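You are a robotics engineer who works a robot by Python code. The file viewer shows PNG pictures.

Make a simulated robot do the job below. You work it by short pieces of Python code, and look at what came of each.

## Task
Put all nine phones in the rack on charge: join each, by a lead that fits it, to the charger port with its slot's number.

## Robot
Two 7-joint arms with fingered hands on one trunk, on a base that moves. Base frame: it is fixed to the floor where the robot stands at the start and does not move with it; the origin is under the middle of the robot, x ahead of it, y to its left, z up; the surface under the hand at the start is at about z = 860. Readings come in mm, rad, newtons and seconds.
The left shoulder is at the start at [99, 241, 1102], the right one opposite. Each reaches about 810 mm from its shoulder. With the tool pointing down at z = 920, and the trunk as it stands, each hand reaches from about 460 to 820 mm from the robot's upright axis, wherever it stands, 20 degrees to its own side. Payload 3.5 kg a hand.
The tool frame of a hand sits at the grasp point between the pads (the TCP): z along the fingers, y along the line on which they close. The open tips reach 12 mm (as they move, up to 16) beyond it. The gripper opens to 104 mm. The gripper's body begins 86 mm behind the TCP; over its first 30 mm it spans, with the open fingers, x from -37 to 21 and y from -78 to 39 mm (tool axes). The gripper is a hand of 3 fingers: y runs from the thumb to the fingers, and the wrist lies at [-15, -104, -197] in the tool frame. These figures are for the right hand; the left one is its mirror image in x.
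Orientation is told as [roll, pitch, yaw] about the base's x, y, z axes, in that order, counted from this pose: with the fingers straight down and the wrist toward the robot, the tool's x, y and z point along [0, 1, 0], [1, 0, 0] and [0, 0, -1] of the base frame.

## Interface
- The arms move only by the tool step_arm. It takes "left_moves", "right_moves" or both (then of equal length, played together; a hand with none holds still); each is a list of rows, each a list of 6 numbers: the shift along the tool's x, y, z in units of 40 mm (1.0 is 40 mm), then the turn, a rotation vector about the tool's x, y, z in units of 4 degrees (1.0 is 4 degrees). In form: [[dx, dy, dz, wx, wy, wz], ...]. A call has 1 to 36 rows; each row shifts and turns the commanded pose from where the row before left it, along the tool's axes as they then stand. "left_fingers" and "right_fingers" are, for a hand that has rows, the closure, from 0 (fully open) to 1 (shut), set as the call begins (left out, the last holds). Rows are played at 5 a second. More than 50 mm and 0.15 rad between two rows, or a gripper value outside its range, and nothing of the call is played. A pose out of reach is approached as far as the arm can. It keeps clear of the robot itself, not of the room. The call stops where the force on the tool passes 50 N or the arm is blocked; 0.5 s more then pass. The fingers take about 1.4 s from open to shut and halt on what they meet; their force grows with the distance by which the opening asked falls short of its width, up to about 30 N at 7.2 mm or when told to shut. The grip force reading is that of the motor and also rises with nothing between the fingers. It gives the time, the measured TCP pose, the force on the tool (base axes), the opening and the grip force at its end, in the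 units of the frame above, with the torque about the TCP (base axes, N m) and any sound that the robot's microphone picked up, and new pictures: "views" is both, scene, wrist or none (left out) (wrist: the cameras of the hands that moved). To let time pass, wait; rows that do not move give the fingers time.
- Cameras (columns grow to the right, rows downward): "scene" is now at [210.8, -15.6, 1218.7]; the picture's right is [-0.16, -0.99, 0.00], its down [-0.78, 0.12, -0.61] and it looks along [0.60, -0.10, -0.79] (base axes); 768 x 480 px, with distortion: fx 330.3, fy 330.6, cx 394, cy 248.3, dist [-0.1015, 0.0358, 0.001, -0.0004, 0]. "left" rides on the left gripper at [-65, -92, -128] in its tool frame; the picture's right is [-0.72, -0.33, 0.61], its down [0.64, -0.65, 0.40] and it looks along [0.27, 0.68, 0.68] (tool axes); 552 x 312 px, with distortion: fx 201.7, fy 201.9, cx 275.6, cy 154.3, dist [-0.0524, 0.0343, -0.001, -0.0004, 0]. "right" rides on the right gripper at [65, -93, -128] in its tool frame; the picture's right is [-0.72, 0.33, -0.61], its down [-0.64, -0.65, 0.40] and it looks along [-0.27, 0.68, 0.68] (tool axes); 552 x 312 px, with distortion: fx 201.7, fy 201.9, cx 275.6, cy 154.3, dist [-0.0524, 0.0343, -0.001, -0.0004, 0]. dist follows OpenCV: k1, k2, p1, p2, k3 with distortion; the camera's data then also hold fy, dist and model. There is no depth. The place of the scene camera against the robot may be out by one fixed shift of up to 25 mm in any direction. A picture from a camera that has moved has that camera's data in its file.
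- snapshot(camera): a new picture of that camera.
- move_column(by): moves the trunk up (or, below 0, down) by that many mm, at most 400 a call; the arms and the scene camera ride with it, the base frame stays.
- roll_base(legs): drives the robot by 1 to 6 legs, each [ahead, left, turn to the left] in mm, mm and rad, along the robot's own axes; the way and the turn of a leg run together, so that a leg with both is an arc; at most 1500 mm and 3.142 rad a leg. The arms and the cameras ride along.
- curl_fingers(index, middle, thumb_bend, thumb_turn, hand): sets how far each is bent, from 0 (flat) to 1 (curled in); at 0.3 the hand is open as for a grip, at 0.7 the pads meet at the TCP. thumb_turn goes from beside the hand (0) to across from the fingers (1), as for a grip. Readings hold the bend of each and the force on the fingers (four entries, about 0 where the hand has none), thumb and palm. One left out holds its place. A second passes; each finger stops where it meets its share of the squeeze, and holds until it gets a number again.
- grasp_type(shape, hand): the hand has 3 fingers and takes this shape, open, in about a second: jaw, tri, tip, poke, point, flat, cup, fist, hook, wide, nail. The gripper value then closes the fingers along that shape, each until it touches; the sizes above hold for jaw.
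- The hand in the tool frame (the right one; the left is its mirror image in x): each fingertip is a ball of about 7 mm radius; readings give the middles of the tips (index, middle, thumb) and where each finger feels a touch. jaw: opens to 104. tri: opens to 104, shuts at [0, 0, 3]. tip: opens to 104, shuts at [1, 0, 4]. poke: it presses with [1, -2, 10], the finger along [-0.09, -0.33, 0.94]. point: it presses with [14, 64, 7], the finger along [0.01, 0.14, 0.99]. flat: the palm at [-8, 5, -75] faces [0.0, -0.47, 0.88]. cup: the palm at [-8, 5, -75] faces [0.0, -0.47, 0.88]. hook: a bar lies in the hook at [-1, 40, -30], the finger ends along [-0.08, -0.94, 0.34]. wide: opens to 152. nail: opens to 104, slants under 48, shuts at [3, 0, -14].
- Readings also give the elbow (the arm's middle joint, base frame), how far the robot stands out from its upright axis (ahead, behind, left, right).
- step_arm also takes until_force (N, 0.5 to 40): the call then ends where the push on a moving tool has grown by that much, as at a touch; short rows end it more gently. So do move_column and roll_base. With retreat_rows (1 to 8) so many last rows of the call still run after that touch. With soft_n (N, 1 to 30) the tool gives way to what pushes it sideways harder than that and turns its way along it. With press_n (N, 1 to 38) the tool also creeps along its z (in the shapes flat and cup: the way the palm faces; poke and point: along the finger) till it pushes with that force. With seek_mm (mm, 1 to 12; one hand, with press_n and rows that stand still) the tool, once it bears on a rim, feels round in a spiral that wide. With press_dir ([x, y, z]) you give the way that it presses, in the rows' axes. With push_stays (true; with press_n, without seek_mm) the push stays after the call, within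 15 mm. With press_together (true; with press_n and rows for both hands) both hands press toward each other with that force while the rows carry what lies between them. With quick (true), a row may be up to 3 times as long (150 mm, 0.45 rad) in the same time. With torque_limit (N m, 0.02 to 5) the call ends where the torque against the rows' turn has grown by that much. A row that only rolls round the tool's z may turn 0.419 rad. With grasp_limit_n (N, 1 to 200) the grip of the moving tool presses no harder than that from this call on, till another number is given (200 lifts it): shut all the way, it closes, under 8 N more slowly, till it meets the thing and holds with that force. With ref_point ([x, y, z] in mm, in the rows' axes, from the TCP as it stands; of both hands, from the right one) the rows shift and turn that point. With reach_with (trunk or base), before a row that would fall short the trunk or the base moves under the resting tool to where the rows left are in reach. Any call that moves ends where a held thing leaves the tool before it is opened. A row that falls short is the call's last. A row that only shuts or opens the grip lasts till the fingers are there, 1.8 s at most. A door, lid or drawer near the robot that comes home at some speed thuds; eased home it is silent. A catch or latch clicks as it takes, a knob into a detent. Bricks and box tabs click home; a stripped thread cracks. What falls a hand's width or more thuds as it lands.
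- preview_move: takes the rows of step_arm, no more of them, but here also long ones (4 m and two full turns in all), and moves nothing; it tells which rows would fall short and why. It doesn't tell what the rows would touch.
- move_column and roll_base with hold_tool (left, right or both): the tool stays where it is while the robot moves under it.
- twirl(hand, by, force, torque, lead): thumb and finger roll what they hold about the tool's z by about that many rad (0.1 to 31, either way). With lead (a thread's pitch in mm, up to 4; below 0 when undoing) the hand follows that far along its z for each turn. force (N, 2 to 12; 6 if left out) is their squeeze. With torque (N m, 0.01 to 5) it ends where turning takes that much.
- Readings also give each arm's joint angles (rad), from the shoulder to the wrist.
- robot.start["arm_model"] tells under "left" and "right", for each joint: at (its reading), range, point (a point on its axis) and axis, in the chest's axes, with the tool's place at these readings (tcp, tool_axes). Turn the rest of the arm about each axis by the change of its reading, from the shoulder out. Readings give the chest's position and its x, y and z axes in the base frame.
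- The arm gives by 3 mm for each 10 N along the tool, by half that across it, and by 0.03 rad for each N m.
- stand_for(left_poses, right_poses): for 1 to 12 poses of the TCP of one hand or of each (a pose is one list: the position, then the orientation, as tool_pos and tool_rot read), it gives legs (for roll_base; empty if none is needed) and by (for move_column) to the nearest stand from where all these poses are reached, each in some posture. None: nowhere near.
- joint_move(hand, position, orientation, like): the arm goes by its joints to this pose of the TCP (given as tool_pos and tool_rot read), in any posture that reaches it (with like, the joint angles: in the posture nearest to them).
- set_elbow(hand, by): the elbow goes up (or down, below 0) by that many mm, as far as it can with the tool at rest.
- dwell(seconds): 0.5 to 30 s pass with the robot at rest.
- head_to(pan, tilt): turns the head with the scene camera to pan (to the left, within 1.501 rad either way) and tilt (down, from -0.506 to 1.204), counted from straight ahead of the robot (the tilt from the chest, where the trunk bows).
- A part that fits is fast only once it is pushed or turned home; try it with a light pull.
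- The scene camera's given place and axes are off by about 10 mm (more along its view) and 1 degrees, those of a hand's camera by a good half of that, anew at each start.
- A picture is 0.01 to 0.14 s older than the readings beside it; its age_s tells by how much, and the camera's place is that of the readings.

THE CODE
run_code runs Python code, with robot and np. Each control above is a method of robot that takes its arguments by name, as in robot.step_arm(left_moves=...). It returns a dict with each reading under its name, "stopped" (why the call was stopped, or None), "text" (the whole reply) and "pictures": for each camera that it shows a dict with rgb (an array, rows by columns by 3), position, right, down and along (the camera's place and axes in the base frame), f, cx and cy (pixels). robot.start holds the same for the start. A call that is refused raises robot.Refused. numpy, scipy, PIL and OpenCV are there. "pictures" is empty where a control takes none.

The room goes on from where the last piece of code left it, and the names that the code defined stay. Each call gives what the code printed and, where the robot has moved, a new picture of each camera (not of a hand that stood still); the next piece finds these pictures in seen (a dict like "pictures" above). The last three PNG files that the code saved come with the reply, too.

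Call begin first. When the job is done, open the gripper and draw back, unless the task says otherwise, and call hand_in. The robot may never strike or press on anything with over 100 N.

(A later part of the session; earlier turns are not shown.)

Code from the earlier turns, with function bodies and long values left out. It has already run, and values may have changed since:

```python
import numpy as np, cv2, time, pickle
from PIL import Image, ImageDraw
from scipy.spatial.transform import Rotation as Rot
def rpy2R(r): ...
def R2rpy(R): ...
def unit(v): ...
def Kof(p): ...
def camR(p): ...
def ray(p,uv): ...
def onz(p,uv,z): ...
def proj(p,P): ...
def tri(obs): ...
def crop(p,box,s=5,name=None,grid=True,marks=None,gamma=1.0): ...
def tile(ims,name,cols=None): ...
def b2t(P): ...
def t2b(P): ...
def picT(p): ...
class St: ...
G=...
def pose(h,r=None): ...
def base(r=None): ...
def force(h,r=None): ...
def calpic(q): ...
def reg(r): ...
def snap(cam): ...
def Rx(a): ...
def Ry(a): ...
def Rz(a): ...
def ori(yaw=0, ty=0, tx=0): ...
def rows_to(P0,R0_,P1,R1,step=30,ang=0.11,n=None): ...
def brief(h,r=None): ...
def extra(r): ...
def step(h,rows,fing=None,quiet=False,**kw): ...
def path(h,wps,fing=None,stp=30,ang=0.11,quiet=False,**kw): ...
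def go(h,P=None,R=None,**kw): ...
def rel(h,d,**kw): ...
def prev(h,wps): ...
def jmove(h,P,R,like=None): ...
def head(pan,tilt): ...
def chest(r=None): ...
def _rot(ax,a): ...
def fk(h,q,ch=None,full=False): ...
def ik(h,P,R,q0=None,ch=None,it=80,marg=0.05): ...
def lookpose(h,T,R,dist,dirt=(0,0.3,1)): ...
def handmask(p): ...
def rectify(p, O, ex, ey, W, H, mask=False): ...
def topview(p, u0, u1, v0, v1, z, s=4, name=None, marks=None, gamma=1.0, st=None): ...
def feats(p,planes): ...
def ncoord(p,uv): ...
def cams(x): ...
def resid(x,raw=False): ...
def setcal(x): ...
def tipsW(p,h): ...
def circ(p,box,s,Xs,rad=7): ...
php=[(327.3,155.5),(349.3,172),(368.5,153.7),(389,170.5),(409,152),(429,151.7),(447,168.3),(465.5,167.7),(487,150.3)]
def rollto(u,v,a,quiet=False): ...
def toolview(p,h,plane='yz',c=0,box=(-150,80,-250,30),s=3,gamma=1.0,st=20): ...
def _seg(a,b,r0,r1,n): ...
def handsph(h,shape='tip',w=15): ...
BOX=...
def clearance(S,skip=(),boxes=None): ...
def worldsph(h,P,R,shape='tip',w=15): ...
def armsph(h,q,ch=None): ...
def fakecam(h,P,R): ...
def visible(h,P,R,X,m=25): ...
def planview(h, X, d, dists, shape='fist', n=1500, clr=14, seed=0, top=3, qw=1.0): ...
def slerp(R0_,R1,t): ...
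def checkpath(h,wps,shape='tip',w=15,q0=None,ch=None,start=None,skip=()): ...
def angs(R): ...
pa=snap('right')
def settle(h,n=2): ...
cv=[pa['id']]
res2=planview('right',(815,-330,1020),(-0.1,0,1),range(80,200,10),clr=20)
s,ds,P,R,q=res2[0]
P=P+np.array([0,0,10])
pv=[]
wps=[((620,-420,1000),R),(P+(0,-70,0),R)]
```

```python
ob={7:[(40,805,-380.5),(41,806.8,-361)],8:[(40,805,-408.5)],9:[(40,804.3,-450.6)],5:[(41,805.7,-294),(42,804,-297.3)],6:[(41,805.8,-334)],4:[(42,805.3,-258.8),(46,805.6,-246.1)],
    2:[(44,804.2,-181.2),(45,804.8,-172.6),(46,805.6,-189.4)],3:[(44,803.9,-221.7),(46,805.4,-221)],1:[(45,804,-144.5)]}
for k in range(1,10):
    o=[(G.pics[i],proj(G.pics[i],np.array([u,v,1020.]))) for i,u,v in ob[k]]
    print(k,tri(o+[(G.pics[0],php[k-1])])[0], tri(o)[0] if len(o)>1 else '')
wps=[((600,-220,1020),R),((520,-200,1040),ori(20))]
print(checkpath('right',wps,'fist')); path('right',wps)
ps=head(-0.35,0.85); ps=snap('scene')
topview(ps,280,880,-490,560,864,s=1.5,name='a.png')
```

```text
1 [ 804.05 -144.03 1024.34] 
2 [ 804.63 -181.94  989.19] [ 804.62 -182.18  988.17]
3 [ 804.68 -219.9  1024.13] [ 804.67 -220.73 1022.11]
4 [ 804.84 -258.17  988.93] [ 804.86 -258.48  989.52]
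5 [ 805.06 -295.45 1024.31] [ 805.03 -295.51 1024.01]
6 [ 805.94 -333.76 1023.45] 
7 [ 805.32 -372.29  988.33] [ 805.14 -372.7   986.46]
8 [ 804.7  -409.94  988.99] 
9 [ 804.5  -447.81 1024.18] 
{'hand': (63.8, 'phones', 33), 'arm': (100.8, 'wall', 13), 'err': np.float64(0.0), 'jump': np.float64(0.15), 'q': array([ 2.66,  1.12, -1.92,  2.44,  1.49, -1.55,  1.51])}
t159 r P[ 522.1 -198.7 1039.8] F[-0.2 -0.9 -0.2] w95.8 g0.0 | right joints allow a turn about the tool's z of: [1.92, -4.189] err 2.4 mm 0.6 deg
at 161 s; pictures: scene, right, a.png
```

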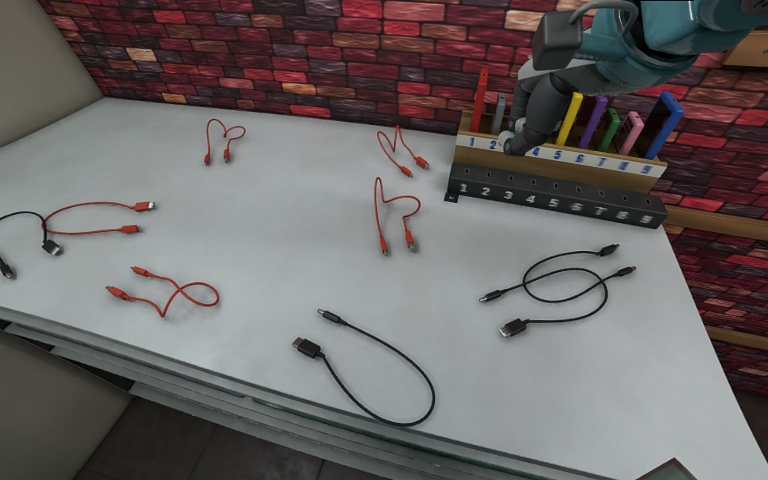

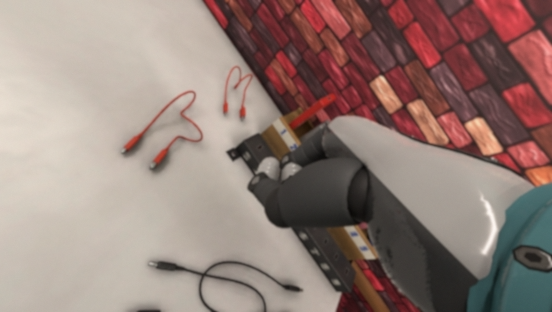

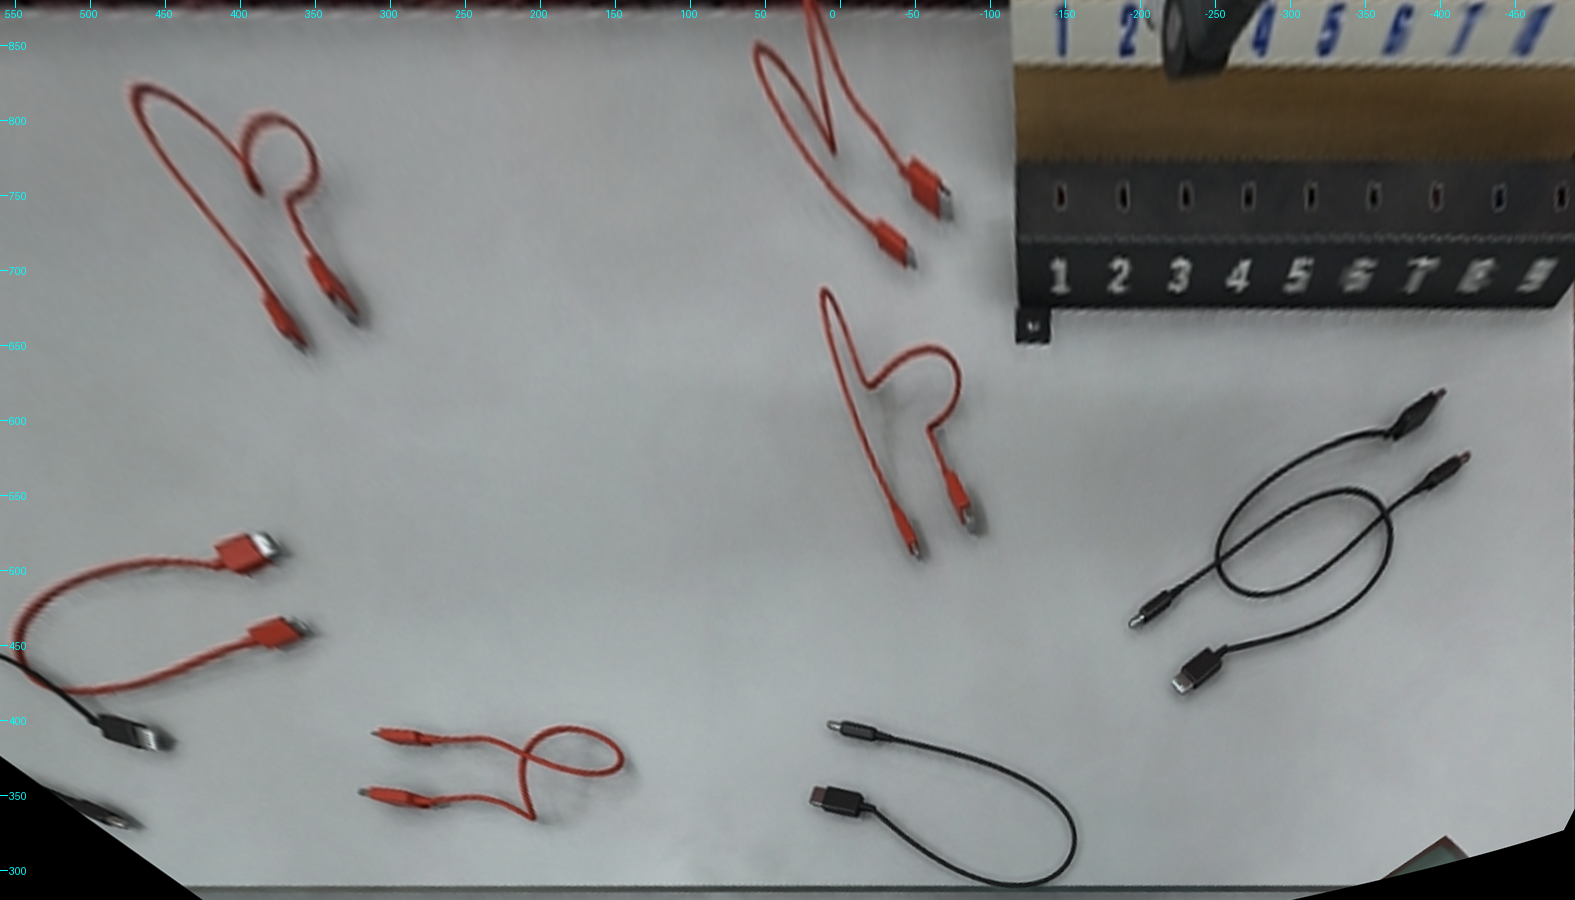

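```python
def CP(k): return np.array([700.1,-144.5-38*(k-1),896.5])
def PP(k): return np.array([804.8,-144.0-38*(k-1),989. if k in (2,4,7,8) else 1024.])
def lookat(h,X,R,dist,px=(150,150)):
    u,v=px; u=u if h=='right' else 551-u
    q=fakecam(h,np.zeros(3),R); d=ray(q,(u,v))[0]; return np.array(X,float)-d*dist-q['position']
lv=[]
for R,px,ds in [(ori(20,0,10),(130,190),175),(ori(90,0,10),(150,200),175),(ori(-30,0,-10),(150,130),200)]:
    P=lookat('right',(535,-62,866),R,ds,px); P[2]=max(P[2],925)
    wps=[(P,R)]; c=checkpath('right',wps,'fist'); print(P,c)
    if c['err']<3 and c['hand'][0]>15:
        path('right',wps,quiet=True); settle('right'); lv.append(snap('right')['id'])
print(lv,[G.pics[i]['position'] for i in lv])
tile([topview(G.pics[i],495,585,-110,-20,866,s=7) for i in lv]+[topview(G.pics[6],410,500,-270,-180,870,s=7,gamma=0.7)],'a.png',2)
```

```text
[ 604.36 -127.08  925.  ] {'hand': (59.6, 'charger', 41), 'arm': (187.0, 'table', 0), 'err': np.float64(0.0), 'jump': np.float64(0.08), 'q': array([ 2.26,  0.88, -2.05,  2.  ,  1.32, -1.25,  1.4 ])}
[605.38 -20.92 925.  ] {'hand': (61.2, 'charger', 41), 'arm': (145.1, 'phones', 13), 'err': np.float64(0.0), 'jump': np.float64(0.2), 'q': array([ 2.03,  0.64, -1.82,  1.47,  1.86, -1.02, -0.21])}
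[ 466.34 -148.42  925.  ] {'hand': (68.4, 'table', 37), 'arm': (159.4, 'phones', 13), 'err': np.float64(0.1), 'jump': np.float64(0.28), 'q': array([ 2.22,  0.35, -1.95,  2.3 ,  1.59, -1.95,  2.96])}
[49, 50, 51] [array([ 523.71,  -88.24, 1071.19]), array([ 541.32,  -83.2 , 1070.88]), array([ 405.26,  -39.52, 1043.8 ])]
at 171 s; pictures: scene, right, a.png
```

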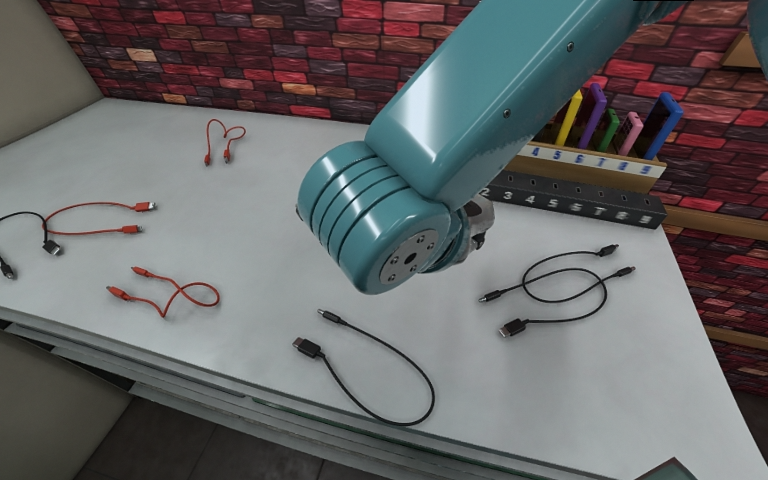

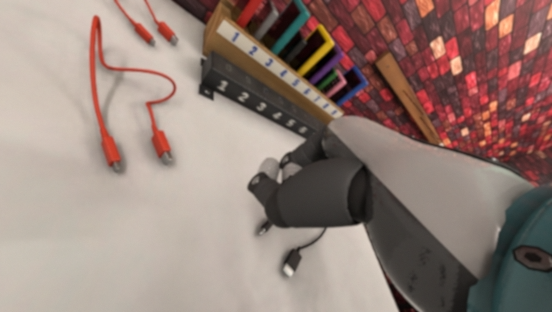

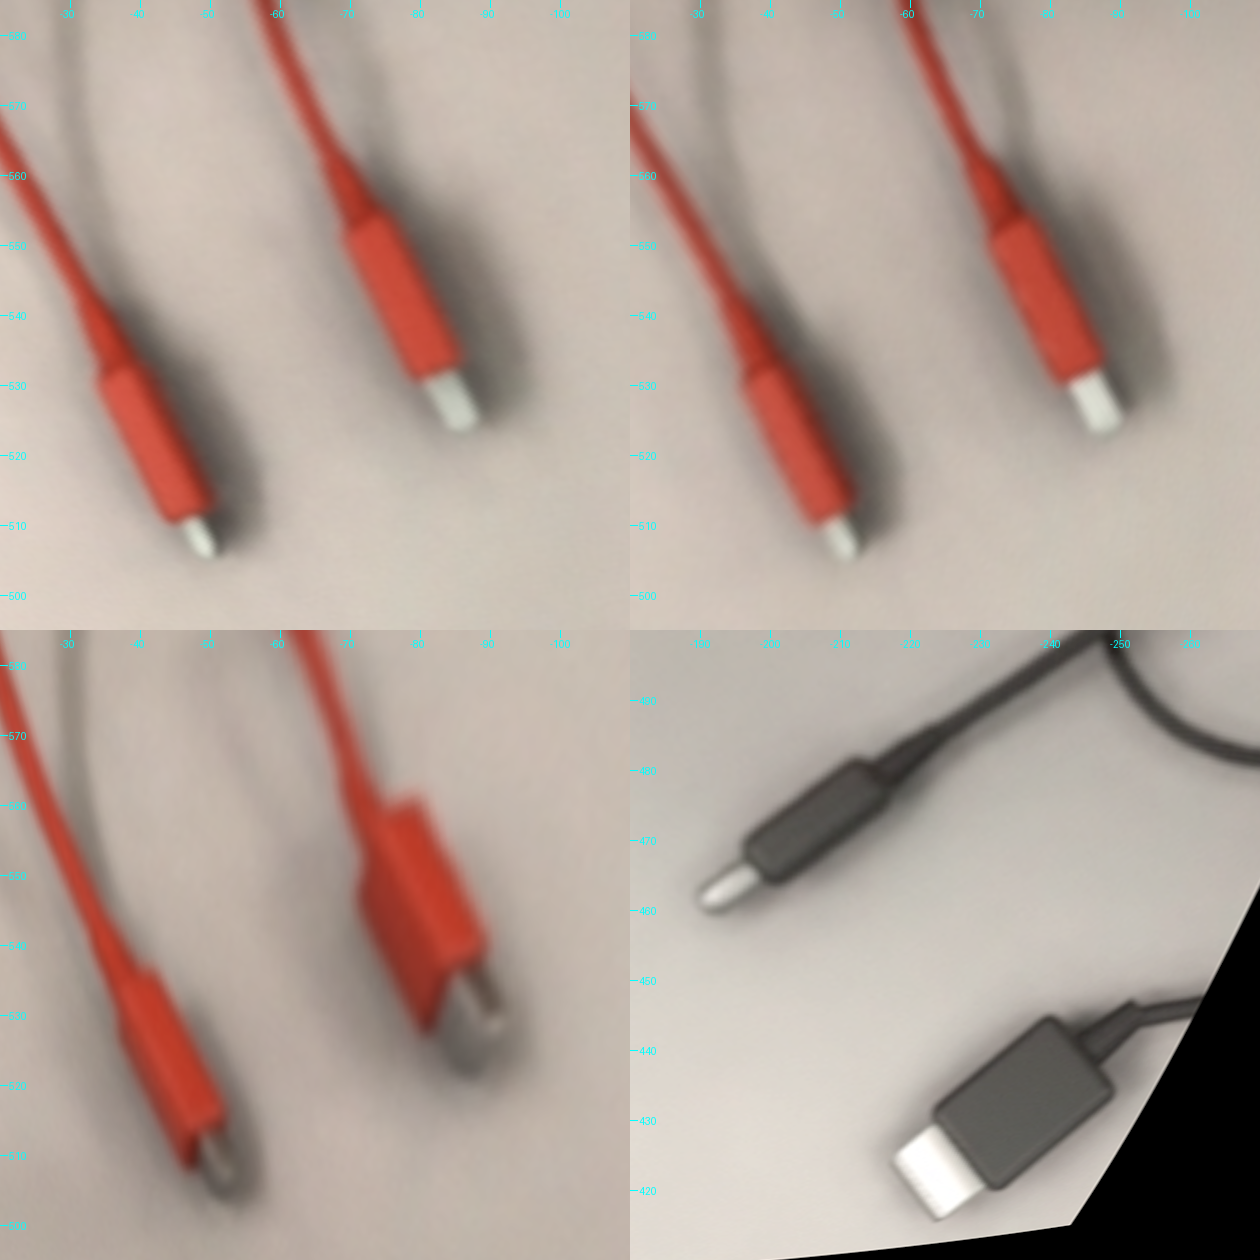

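```python
lib5=r'''
PL={'A':dict(b=(22,15,7),s=(8,12,4.5)),'C':dict(b=(22,11,6.5),s=(6.5,8.3,2.6)),'B':dict(b=(20,8,8),s=(8.5,4,4))}
_SG=np.array([[a,b,c] for a in (-1,1) for b in (-1,1) for c in (-1,1)],float)
_ED=[(i,j) for i in range(8) for j in range(i+1,8) if np.abs(_SG[i]-_SG[j]).sum()==2]
def plugparts(kind):
    b=np.array(PL[kind]['b'],float); s=np.array(PL[kind]['s'],float); t=np.linspace(0,2*np.pi,8,endpoint=False); c=0.5
    body=np.r_[_SG*(b/2-[0,c,c]),_SG*(b/2-[c,0,c]),_SG*(b/2-[c,c,0])]
    rel_=np.r_[np.c_[np.full(8,-b[0]/2),2.3*np.cos(t),2.3*np.sin(t)],np.c_[np.full(8,-b[0]/2-10),1.6*np.cos(t),1.6*np.sin(t)]]
    return body,rel_,_SG*s/2+[b[0]/2+s[0]/2,0,0],_SG*b/2
def tipoff(kind): return PL[kind]['b'][0]/2+PL[kind]['s'][0]
def plugR(head,pitch=0,roll=0): return Rz(head)@Ry(pitch)@Rx(roll)   # pitch>0: tip down
def pangs(R): return Rot.from_matrix(R).as_euler('ZYX',degrees=True)
def softmask(rgb,col):
    a=rgb.astype(np.float32)
    if col=='red':
        f=(a[...,0]-(a[...,1]+a[...,2])/2)/(a[...,0]+15); return np.clip((f-0.13)/(0.62-0.13),0,1)
    g=a.mean(2); bg=cv2.GaussianBlur(cv2.dilate(g,np.ones((9,9),np.uint8)),(0,0),2); 
    hi=np.minimum(np.maximum(bg,0.55*np.percentile(g,90)),np.percentile(g,90))*0.85; lo=np.percentile(g,90)*0.3
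    return np.clip((hi-g)/np.maximum(hi-lo,10),0,1)
def _fill(uv,box,ss,img,val=255):
    q=((uv-box[:2]+0.5)*ss-0.5); hull=cv2.convexHull(q.astype(np.float32)); cv2.fillConvexPoly(img,np.round(hull*16).astype(np.int32),val,cv2.LINE_8,4)
def fingersph(p,h):
    tp=p['tips'][h]; w=tp[0,1]-tp[2,1]-12; S=handsph(h,'nail' if tp[0,2]<-6 else 'tip',w)
    S=np.r_[S,np.c_[tp,[7,7,8]]]; sg=1 if h=='right' else -1
    if tp[0,2]>=-6: S=np.r_[S,[list(tp[0]+[1*sg,4,-5])+[7],list(tp[2]+[0,-3,-5])+[8.5]]]
    P,R=p['tools'][h]; return np.c_[P+S[:,:3]@R.T,S[:,3]]
def occl(p,box,X,S,front=True,pad=0.7):
    xs,ys=np.meshgrid(np.arange(box[0],box[2]),np.arange(box[1],box[3])); d=ray(p,np.c_[xs.ravel(),ys.ravel()]); o=p['position']; L=np.linalg.norm(X-o)
    m=np.zeros(len(d),bool)
    for s in S:
        v=s[:3]-o; l=np.linalg.norm(v)
        if l<s[3]+25 or (front and l>L+2): continue
        t=d@v; m|=(t>0)&(l*l-t*t<(s[3]+pad)**2)
    return m.reshape(xs.shape)
def fitplug(pics,kind,col,C,R,hand=None,fixz=None,prior=(8,25),verbose=True,hands=('left','right'),shell=None):
    # with hand: C,R are in that hand's tool frame
    body,rel_,sh,_=plugparts(kind); C=np.array(C,float); D=[]
    def W(p,C,R):
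        if hand is None: return C,R
        P,Rt=p['tools'][hand]; return P+Rt@C,Rt@R
    for p in pics:
        Cw,Rw=W(p,C,R); pts=Cw+np.r_[body,rel_,sh]@Rw.T; uv=proj(p,pts); sc=np.linalg.norm(proj(p,Cw+p['right'])-proj(p,Cw)); m=6*sc+3; H,Wd=p['rgb'].shape[:2]
        box=np.array([max(0,uv[:,0].min()-m),max(0,uv[:,1].min()-m),min(Wd,uv[:,0].max()+m),min(H,uv[:,1].max()+m)]).astype(int)
        if box[2]-box[0]<5 or box[3]-box[1]<5: continue
        big=[max(0,box[0]-25),max(0,box[1]-25),box[2]+25,box[3]+25]
        mk=softmask(p['rgb'][big[1]:big[3],big[0]:big[2]],col)[box[1]-big[1]:box[3]-big[1],box[0]-big[0]:box[2]-big[0]]
        wt=np.ones_like(mk)
        for h in hands:
            if np.linalg.norm(p['tools'][h][0]-Cw)<150: wt[occl(p,box,Cw,fingersph(p,h),front=(col=='red'))]=0
        D.append((p,box,mk,wt,sc))
    def par(x):
        C2=C+x[:3]; R2=R@Rot.from_rotvec(np.radians(x[3:])).as_matrix(); return C2,R2
    def res(x,sig):
        C2,R2=par(x); out=[]
        for p,box,mk,wt,sc,mkb in DD:
            Cw,Rw=W(p,C2,R2); ss=4; img=np.zeros(((box[3]-box[1])*ss,(box[2]-box[0])*ss),np.uint8)
            _fill(proj(p,Cw+body@Rw.T),box,ss,img); _fill(proj(p,Cw+rel_@Rw.T),box,ss,img)
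            if ((p['position']-Cw)@Rw[:,0])>PL[kind]['b'][0]/2 and col=='red': _fill(proj(p,Cw+sh@Rw.T),box,ss,img,0)
            im=cv2.resize(img.astype(np.float32)/255,(box[2]-box[0],box[3]-box[1]),interpolation=cv2.INTER_AREA)
            im=cv2.GaussianBlur(im,(0,0),0.5 if p['cam']=='scene' else 0.8); e=(im-mk)*wt
            if sig>0: e=cv2.GaussianBlur(e,(0,0),sig*sc)
            out.append(e.ravel()/np.sqrt(sc))
        out.append(x[:3]/prior[0]*0.7); out.append(x[3:]/prior[1]*0.7)
        if fixz is not None:
            zmin=(C2+np.r_[body,sh]@R2.T)[:,2].min(); out.append([(zmin-fixz)*1.5])
        return np.concatenate(out)
    DD=[d+(None,) for d in D]; x=np.zeros(6); stp=np.array([.3,.3,.3,3,2,2.])
    for sig in (2.5,1.2,0.4):
        lam=0.1; r0=res(x,sig)
        for it in range(10):
            J=np.array([(res(x+np.eye(6)[i]*stp[i],sig)-res(x-np.eye(6)[i]*stp[i],sig))/2 for i in range(6)]).T; Hh=J.T@J; g=J.T@r0; ok=False
            for k in range(5):
                dx=-np.linalg.solve(Hh+lam*np.diag(np.diag(Hh)),g); r1=res(x+dx*stp,sig)
                if r1@r1<r0@r0: x=x+dx*stp; r0=r1; lam/=4; ok=True; break
                lam*=5
            if not ok or np.abs(dx).max()<0.1: break
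    C2,R2=par(x); G.cost=float(r0@r0)
    if verbose: print('fit',kind,np.round(C2,1),'angs' if hand is None else 'axis',pangs(R2) if hand is None else (R2[:,0],R2[:,1]),'cost %.1f'%G.cost)
    return C2,R2
def drawplug(p,kind,C,R,hand=None,size=420,half=30,gamma=0.75,marks=None,ctr=None):
    if hand is not None: P,Rt=p['tools'][hand]; C=P+Rt@C; R=Rt@R
    ctr=C if ctr is None else np.array(ctr,float)
    # upright virtual view from the camera's place
    v=unit(ctr-p['position']); up=np.array([0,0,1.]) if abs(v[2])<0.93 else np.array([1.,0,0]); ex=unit(np.cross(v,up)); ey=np.cross(v,ex); s=size/2/half
    a=rectify(p,ctr-ex*half-ey*half,ex/s,ey/s,size,size); a=(255*(a/255.)**gamma).astype(np.uint8); im=Image.fromarray(a); d=ImageDraw.Draw(im); L=np.linalg.norm(ctr-p['position'])
    def pj(X):
        X=np.array(X,float).reshape(-1,3)-p['position']; X=X*(L/(X@v))[:,None]; return np.c_[(X@ex+half)*s,(X@ey+half)*s]
    def inv(xy):
        return proj(p,ctr+ex*(xy[0]/s-half)+ey*(xy[1]/s-half))
    if kind:
        _,rel_,sh,bx=plugparts(kind)
        for pts,c in ((bx,(0,255,0)),(sh,(0,200,255))):
            q=pj(C+pts@R.T); cam=R.T@(p['position']-C)
            for i,j in _ED:
                vis=any(_SG[i][k]==_SG[j][k] and (cam[k]-pts[i][k])*_SG[i][k]>0 for k in range(3))
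                if vis:
                    for t in np.linspace(0,1,max(2,int(np.linalg.norm(q[i]-q[j])/5))): d.point(tuple(q[i]*(1-t)+q[j]*t),fill=c)
        q=pj(C+R[:,0]*(-PL[kind]['b'][0]/2-10))[0]; d.ellipse([q[0]-2,q[1]-2,q[0]+2,q[1]+2],outline=(0,255,0))
    if marks is not None:
        for q in pj(marks): d.ellipse([q[0]-1.5,q[1]-1.5,q[0]+1.5,q[1]+1.5],fill=(255,255,0))
    d.text((3,3),f"{p['id']} {p['cam']}",fill=(255,255,0)); G.inv=getattr(G,'inv',{}); G.inv[p['id']]=inv
    return im
def showplug(pics,kind,C,R,hand=None,name='a.png',**kw):
    tile([drawplug(p,kind,C,R,hand,**kw) for p in pics],name,min(len(pics),4) if len(pics)!=4 else 4)
'''
open('lib5.py','w').write(lib5); exec(lib5)
t=time.time()
pp=[G.pics[i] for i in lv]+[ps]
CA,RA=fitplug(pp,'A','red',(542,-77,871),plugR(-155,10,90))
CC,RC=fitplug(pp,'C','red',(522,-42,869),plugR(-155,10,90)); print(time.time()-t)
tile([drawplug(p,'A',CA,RA,size=380) for p in pp]+[drawplug(p,'C',CC,RC,size=380) for p in pp],'a.png',4)
for k,C,R in (('A',CA,RA),('C',CC,RC)): print((C+np.r_[plugparts(k)[0],plugparts(k)[2]]@R.T)[:,2].min())
```

```text
fit A [542.9 -78.8 868.8] angs [-152.      8.9    94.53] cost 157.6
fit C [522.6 -43.7 867.4] angs [-153.37    6.28   90.01] cost 207.5
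0.6786348819732666
859.533519352714
860.7362683690039
at 171 s; pictures: a.png
```

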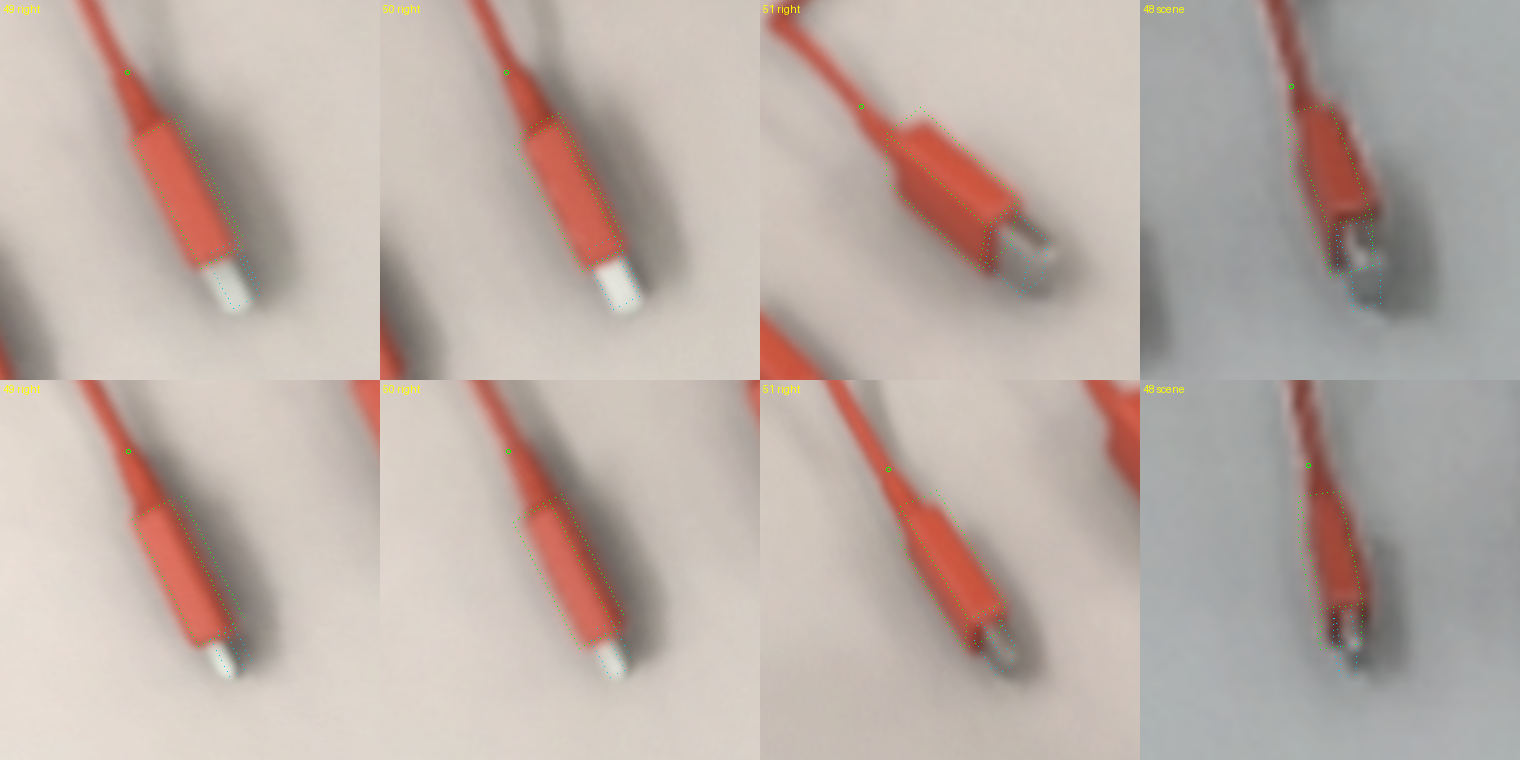

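```python
lib6=r'''
def r2t(P):
    b=base(); return Rz(np.degrees(b[2]))@np.array(P,float)+[b[0],b[1],0]
def park(h,z=1130,**kw):
    s=1 if h=='left' else -1; P=r2t((380,300*s,z)); R=ori(np.degrees(base()[2])-25*s); P0=pose(h)[0]
    wps=[(np.r_[P0[:2],max(P0[2],z-60)],None),(P,R)] if P0[2]<z-70 else [(P,R)]
    c=checkpath(h,wps)
    if c['hand'][0]<8 or c['err']>10: print('park?',c)
    return path(h,wps,quiet=True,**kw)
def shape(h,s,w=None):
    if G.r[h+'_shape']!=s: reg(robot.grasp_type(shape=s,hand=h))
    if w is not None: step(h,[[0]*6],fing=1-w/103.,quiet=True)
def settle(h,n=2,**kw): return step(h,[[0]*6]*n,quiet=True,**kw)
def pinch(h):
    t=np.array(G.r[h+'_fingertips']); return (t[0]+t[2])/2
def fine(h,P,R=None,tol=0.6,n=3):
    for i in range(n):
        P0,Ra=pose(h)
        if np.linalg.norm(P0-P)<tol and (R is None or Rot.from_matrix(Ra.T@R).magnitude()<0.01): break
        step(h,rows_to(P0,Ra,np.array(P,float),Ra if R is None else R)+[[0]*6],quiet=True)
    return pose(h)[0]-P
'''
open('lib6.py','w').write(lib6); exec(lib6)
park('right'); rollto(25,-230,0.0)
R=ori(-62,-45); P=np.array([470,80,890.])
wps=[((470,80,1000),R),(P,R)]; print(checkpath('left',wps)); 
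shape('left','tip',17); path('left',wps)
print(fine('left',P,R), G.r['left_fingertips'])
r=go('left',P-[0,0,35],R,stp=2,until_force=2.0); print(r['text'])
P1,R1=pose('left'); print(P1+np.array(G.r['left_fingertips'])@R1.T)
```

```text
base [  27.25 -229.83   -0.01] None
{'hand': (27.7, 'table', 28), 'arm': (94.3, 'table', 6), 'err': np.float64(0.1), 'jump': np.float64(0.15), 'q': array([ 1.08,  1.03, -0.75,  1.33,  2.17, -1.72, -0.54])}
t182 l P[467.8  80.5 890.8] F[-0.7 -0.3  0.1] w16.4 g0.2 | left joints allow a turn about the tool's z of: [0.524, -3.142] err 2.4 mm 0.2 deg
[-0.4 -0.1 -0.2] [[-1.6, 15.8, 4.7], [9.9, -3.9, -46.9], [-0.6, -15.8, 2.8]]
t186 l P[468.5  80.9 872.3] F[-0.2  1.5  0.3] w17.7 g0.0 STOP:stopped in row 11 (left hand): the force on the tool changed by as much as was asked; the commanded pose now lies on the row's line, as far along as the tool got | left joints allow a turn about the tool's z of: [0.524, -3.142] ; stopped in row 11 (left hand): the force on the tool changed by as much as was asked; the commanded pose now lies on the row's line, as far along as the tool got
t186 l P[468.5  80.9 872.3] F[-0.2  1.5  0.3] w17.7 g0.0 STOP:stopped in row 11 (left hand): the force on the tool changed by as much as was asked; the commanded pose now lies on the row's line, as far along as the tool got | left joints allow a turn about the tool's z of: [0.524, -3.142] ; stopped in row 11 (left hand): the force on the tool changed by as much as was asked; the commanded pose now lies on the row's line, as far along as the tool got err 17.4 mm 0.3 deg
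t: 186.1
left_tool_pos: [473.0, -47.9, 872.3]
left_tool_rot: [-0.789, 0.003, -1.356]
left_wrist_force: [0.2, 1.5, 0.3]
left_torque: [0.0, 0.01, 0.0]
left_grip_width: 17.7
left_gripper_force: 0.0
left_shape: tip
left_bend: [0.63, 0.93, 0.63, 1.0]
left_finger forces: [0.0, 0.0, 0.0, 0.0, 1.1, 0.0]
left_fingertips: [[-1.6, 15.8, 4.7], [9.9, -3.9, -46.9], [-0.8, -15.7, 2.6]]
left_touch: [-, -, [5.2, -18.2, 11.4]]
left_joint angles: [1.04, 1.009, -0.738, 1.306, 2.14, -1.712, -0.574]
left_elbow: [332.9, 173.3, 1001.4]
right_tool_pos: [245.2, -620.2, 1130.4]
right_tool_rot: [0.003, -0.005, 0.161]
right_wrist_force: [0.1, 0.5, 0.5]
right_torque: [-0.05, -0.02, 0.03]
right_grip_width: 95.8
right_gripper_force: 0.0
right_shape: fist
right_bend: [1.0, 1.0, 0.86, 0.85]
right_finger forces: [0.0, 0.0, 0.1, 0.0, 0.0, 0.0]
right_fingertips: [[5.4, -4.9, -57.5], [-10.1, -7.0, -58.2], [18.8, 17.8, -19.3]]
right_joint angles: [2.613, 1.415, -1.52, 2.197, 1.939, -1.576, 0.464]
right_elbow: [-37.2, -783.4, 1160.0]
left joints allow a turn about the tool's z of: [0.524, -3.142]
trunk travel left (down, up): [-202.0, 552.0]
robot x, y, heading: [-35.5, -228.7, -0.277]
stands out: [568.0, 240.0, 557.0, 599.0]
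chest position: [41.4, -251.7, 1107.1]
chest axes: [[0.9381, -0.2679, -0.2195], [0.2746, 0.9616, 0.0001], [0.2111, -0.0603, 0.9756]]
head pan, tilt: [-0.351, 0.85]
stopped in row 11 (left hand): the force on the tool changed by as much as was asked; the commanded pose now lies on the row's line, as far along as the tool got
[[471.92  64.89 870.08]
 [502.27 103.15 898.33]
 [459.    93.69 871.08]]
at 186 s; pictures: scene, right, left
```

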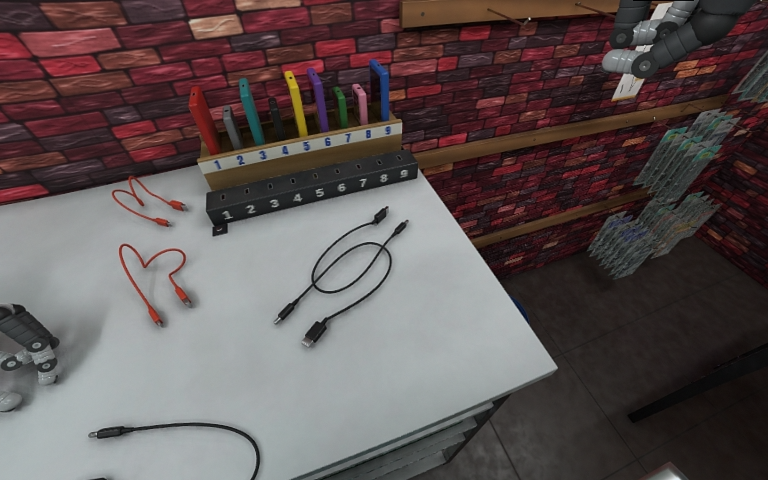

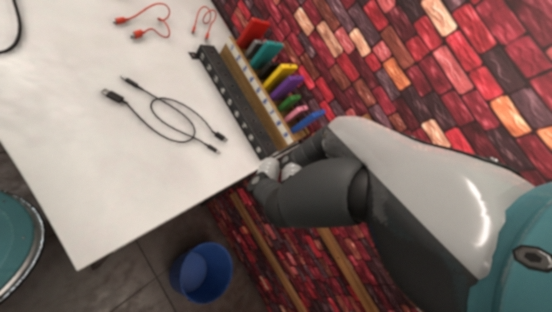

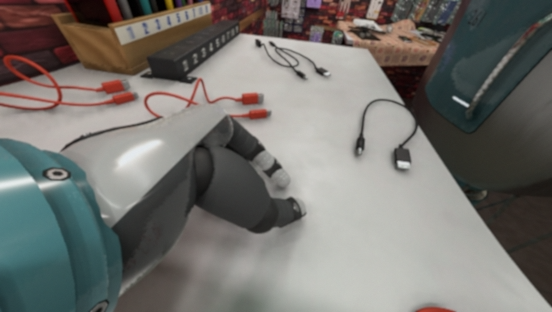

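```python
ZT=860.5; BOX['table'][5]=ZT
lib7=r'''
def extra(r):
    ks=('left_','right_','t:','trunk travel','robot x','stands out','chest ','head pan','left joints','right joints','stopped in')
    e=[l for l in r['text'].split('\n') if l.strip() and not l.startswith(ks)]
    return (' | '+' ; '.join(e)) if e else ''
def brief(h,r=None):
    r=r or G.r; P,R=pose(h,r); ff=r[h+'_finger forces']
    return f"t{r['t']:.0f} {h[0]} P{np.round(P,1)} F{np.round(force(h,r),1)} w{r[h+'_grip_width']} ff{ff[0],ff[1],ff[4]}"+(f" STOP:{r['stopped'][:110]}" if r['stopped'] else '')+extra(r)
def headat(X):
    Pc,Rc=chest(); b=base(); d=Rz(-np.degrees(b[2]))@(np.array(X,float)-(Pc+Rc@[120,0,130]))
    pan=np.arctan2(d[1],d[0]); tilt=np.arctan2(-d[2],np.hypot(d[0],d[1]))-np.arcsin(-Rc[2,0])*np.cos(pan)
    head(np.clip(pan,-1.5,1.5),np.clip(tilt,-0.5,1.2))
def graspR(h,Rp,al,camup=True):
    hd=np.degrees(np.arctan2(Rp[1,0],Rp[0,0])); s=(1 if h=='right' else -1)*(1 if camup else -1)
    return ori(hd-90*s,al*s)
def graspP(h,C,Rp,R,back=3,z=None):
    X=C-back*Rp[:,0]
    if z is not None: X[2]=z
    return X-R@pinch(h)
'''
open('lib7.py','w').write(lib7); exec(lib7)
h='left'
rel(h,(0,0,70),quiet=True)
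R=graspR(h,RA,40); P=graspP(h,CA,RA,R,3,871.3); print(P,angs(R))
up=np.array([0,0,1.]); 
wps=[(P+up*70,R),(P+up*28,R)]; print(checkpath(h,wps)); path(h,wps); fine(h,P+up*28,R)
headat(CA); pl=snap(h); ps=snap('scene')
CA2,RA2=fitplug([pl,ps],'A','red',CA,RA,fixz=ZT)
showplug([pl,ps],'A',CA2,RA2,half=50,size=600,marks=[P+R@pinch(h)])
```

```text
[548.63 -76.43 873.99] [-62. -40.   0.]
{'hand': (41.5, 'table', 28), 'arm': (82.8, 'table', 6), 'err': np.float64(0.0), 'jump': np.float64(0.06), 'q': array([ 1.28,  0.64, -0.83,  1.27,  1.93, -1.56, -0.32])}
t189 l P[550.2 -76.7 900.6] F[ 0.4 -0.1  0.1] w17.6 ff(0.0, 0.0, 0.1) err 2.1 mm 0.3 deg
fit A [542.9 -76.9 868.9] angs [-152.84    4.28   93.39] cost 8.1
at 192 s; pictures: scene, left, a.png
```

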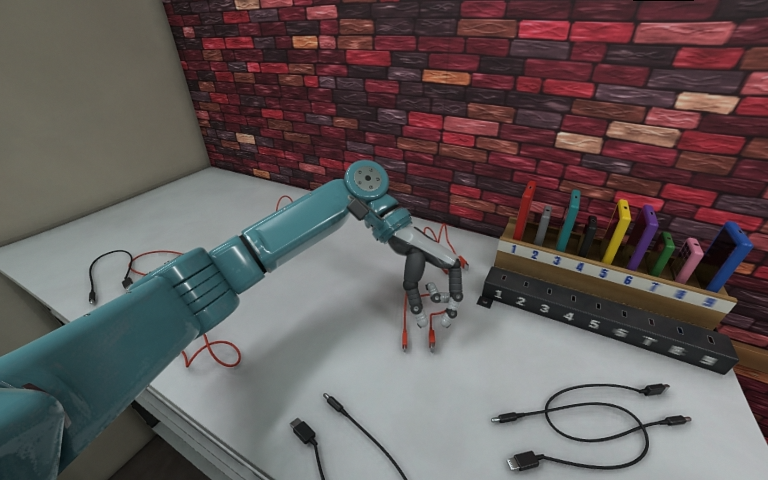

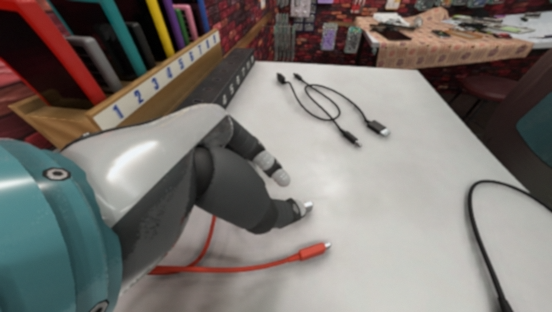

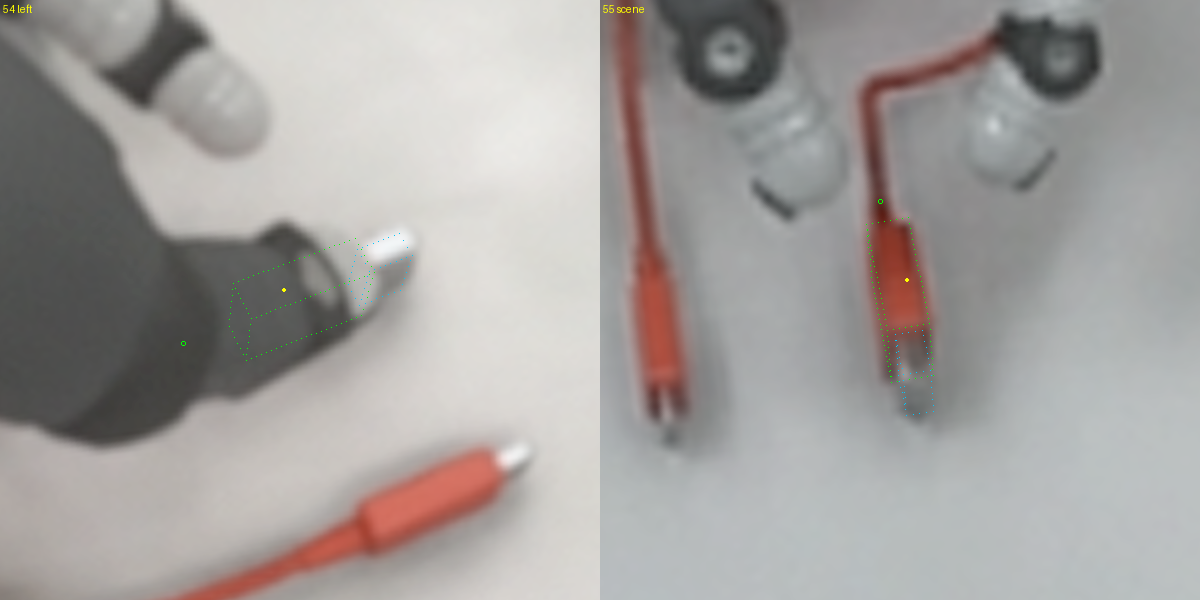

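```python
Cg=(CA+CA2)/2; P=graspP(h,Cg,RA,R,3,871.3)
go(h,P+up*2,R,stp=8,until_force=5); print(fine(h,P,R)); print(brief(h))
pl=snap(h); ps=snap('scene')
CA2,RA2=fitplug([pl,ps],'A','red',Cg,RA,fixz=ZT)
showplug([pl,ps],'A',CA2,RA2,half=40,size=600,marks=[P+R@pinch(h)])
```

```text
t194 l P[548.1 -76.  877.3] F[ 0.5  0.1 -0.3] w17.6 ff(0.0, 0.0, 0.0) err 1.5 mm 0.3 deg
[-1.43 -0.69 -1.49]
t195 l P[547.2 -76.2 872.5] F[-0.  -0.6 -0.3] w17.6 ff(0.1, 0.0, 0.0)
fit A [542.9 -76.8 872.5] angs [-149.89   17.74  110.06] cost 48.7
at 195 s; pictures: scene, left, a.png
```

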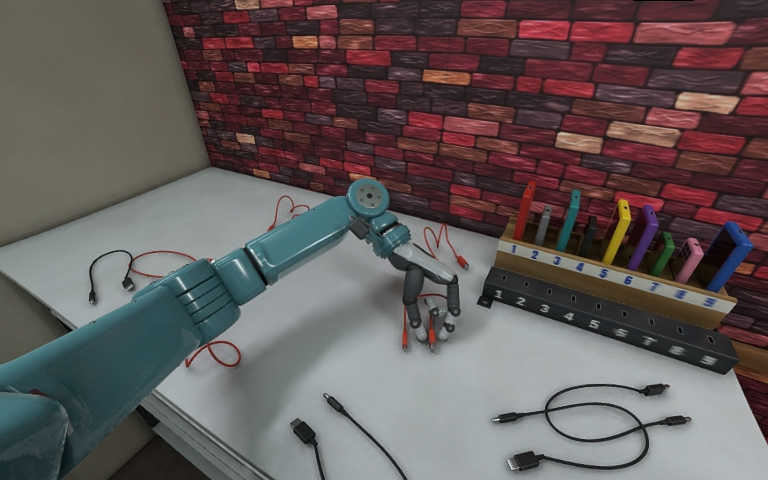

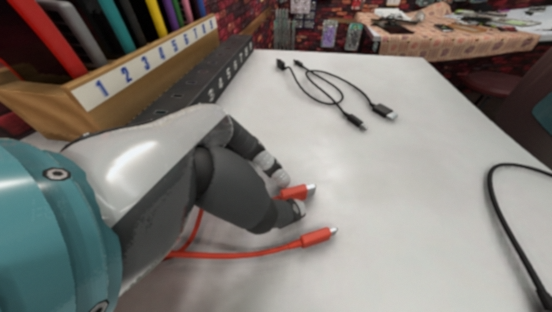

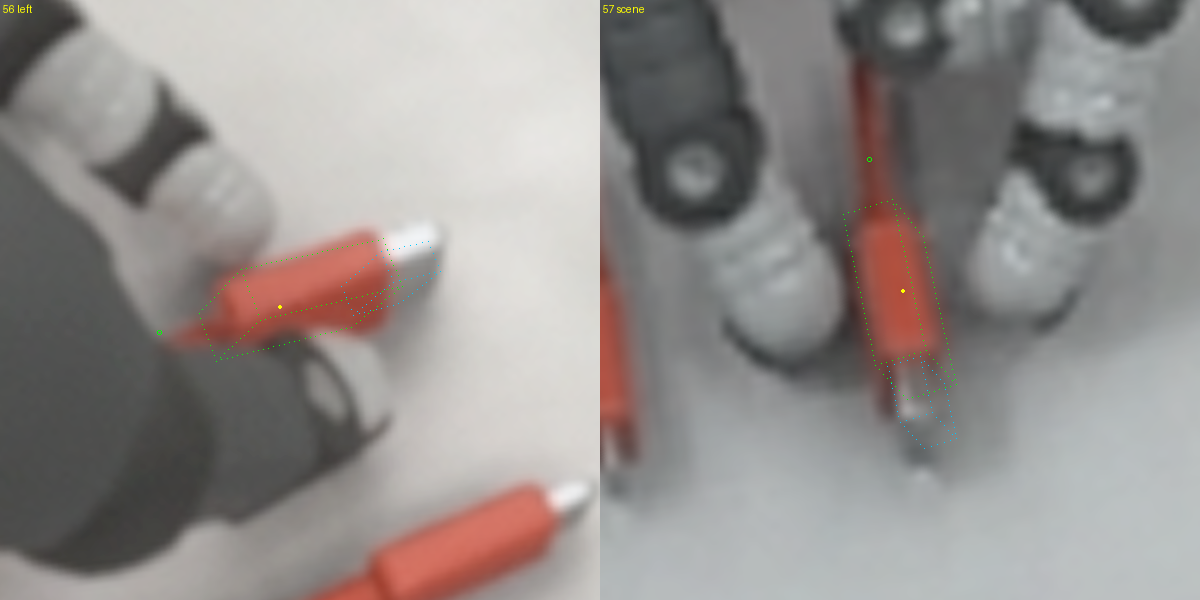

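```python
r=step(h,[[0]*6]*2,fing=1.0,grasp_limit_n=6); print(r['left_fingertips'],r.get('left_touch'))
r=step(h,[[0]*6]*3,fing=1.0,grasp_limit_n=20); print(r['left_fingertips'],r.get('left_touch'),r['left_gripper_force'])
r=rel(h,(0,0,40),stp=8); print(r['left_fingertips'],r.get('left_touch'))
pl=snap(h); ps=snap('scene')
Pt,Rt=G.pics[56]['tools'][h]; Ch,Rh=Rt.T@(Cg-Pt),Rt.T@RA; print(Ch,Rh[:,0],Rh[:,1])
ims=[drawplug(p,'A',Ch,Rh,h,half=30,size=450) for p in (pl,ps)]
for p in (pl,ps):
    q=dict(p); m=softmask(p['rgb'],'red'); q['rgb']=np.repeat((m*255).astype(np.uint8)[...,None],3,2); ims.append(drawplug(q,'A',Ch,Rh,h,half=30,size=450,gamma=1))
tile(ims,'a.png',4)
```

```text
t197 l P[547.2 -76.2 872.6] F[ 0.2 -0.7 -0.5] w5.7 ff(5.9, 0.0, 5.9)
[[-1.5, 7.5, 4.3], [9.3, -2.8, -52.7], [-1.3, -9.6, 2.9]] [[-0.3, 4.1, 3.9], None, [-0.1, -3.4, 2.9]]
t198 l P[547.3 -76.2 872.6] F[ 0.  -0.1  0. ] w3.6 ff(18.8, 0.0, 18.8)
[[-1.5, 7.5, 4.3], [9.0, -1.9, -58.1], [-0.1, -8.3, 3.3]] [[-1.0, 3.9, 3.2], None, [-0.5, -3.2, 2.9]] 19.9
t199 l P[546.8 -76.1 913.6] F[-0.  -0.2 -0.5] w3.6 ff(18.9, 0.0, 18.9) err 1.1 mm 0.2 deg
[[-1.5, 7.5, 4.3], [9.0, -1.9, -58.1], [-0.1, -8.3, 3.3]] [[-1.4, 3.9, 3.8], None, [0.5, -4.4, 2.4]]
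[-1.11 -0.55  5.74] [-0.65 -0.    0.76] [-0.75 -0.08 -0.65]
at 199 s; pictures: scene, left, a.png
```

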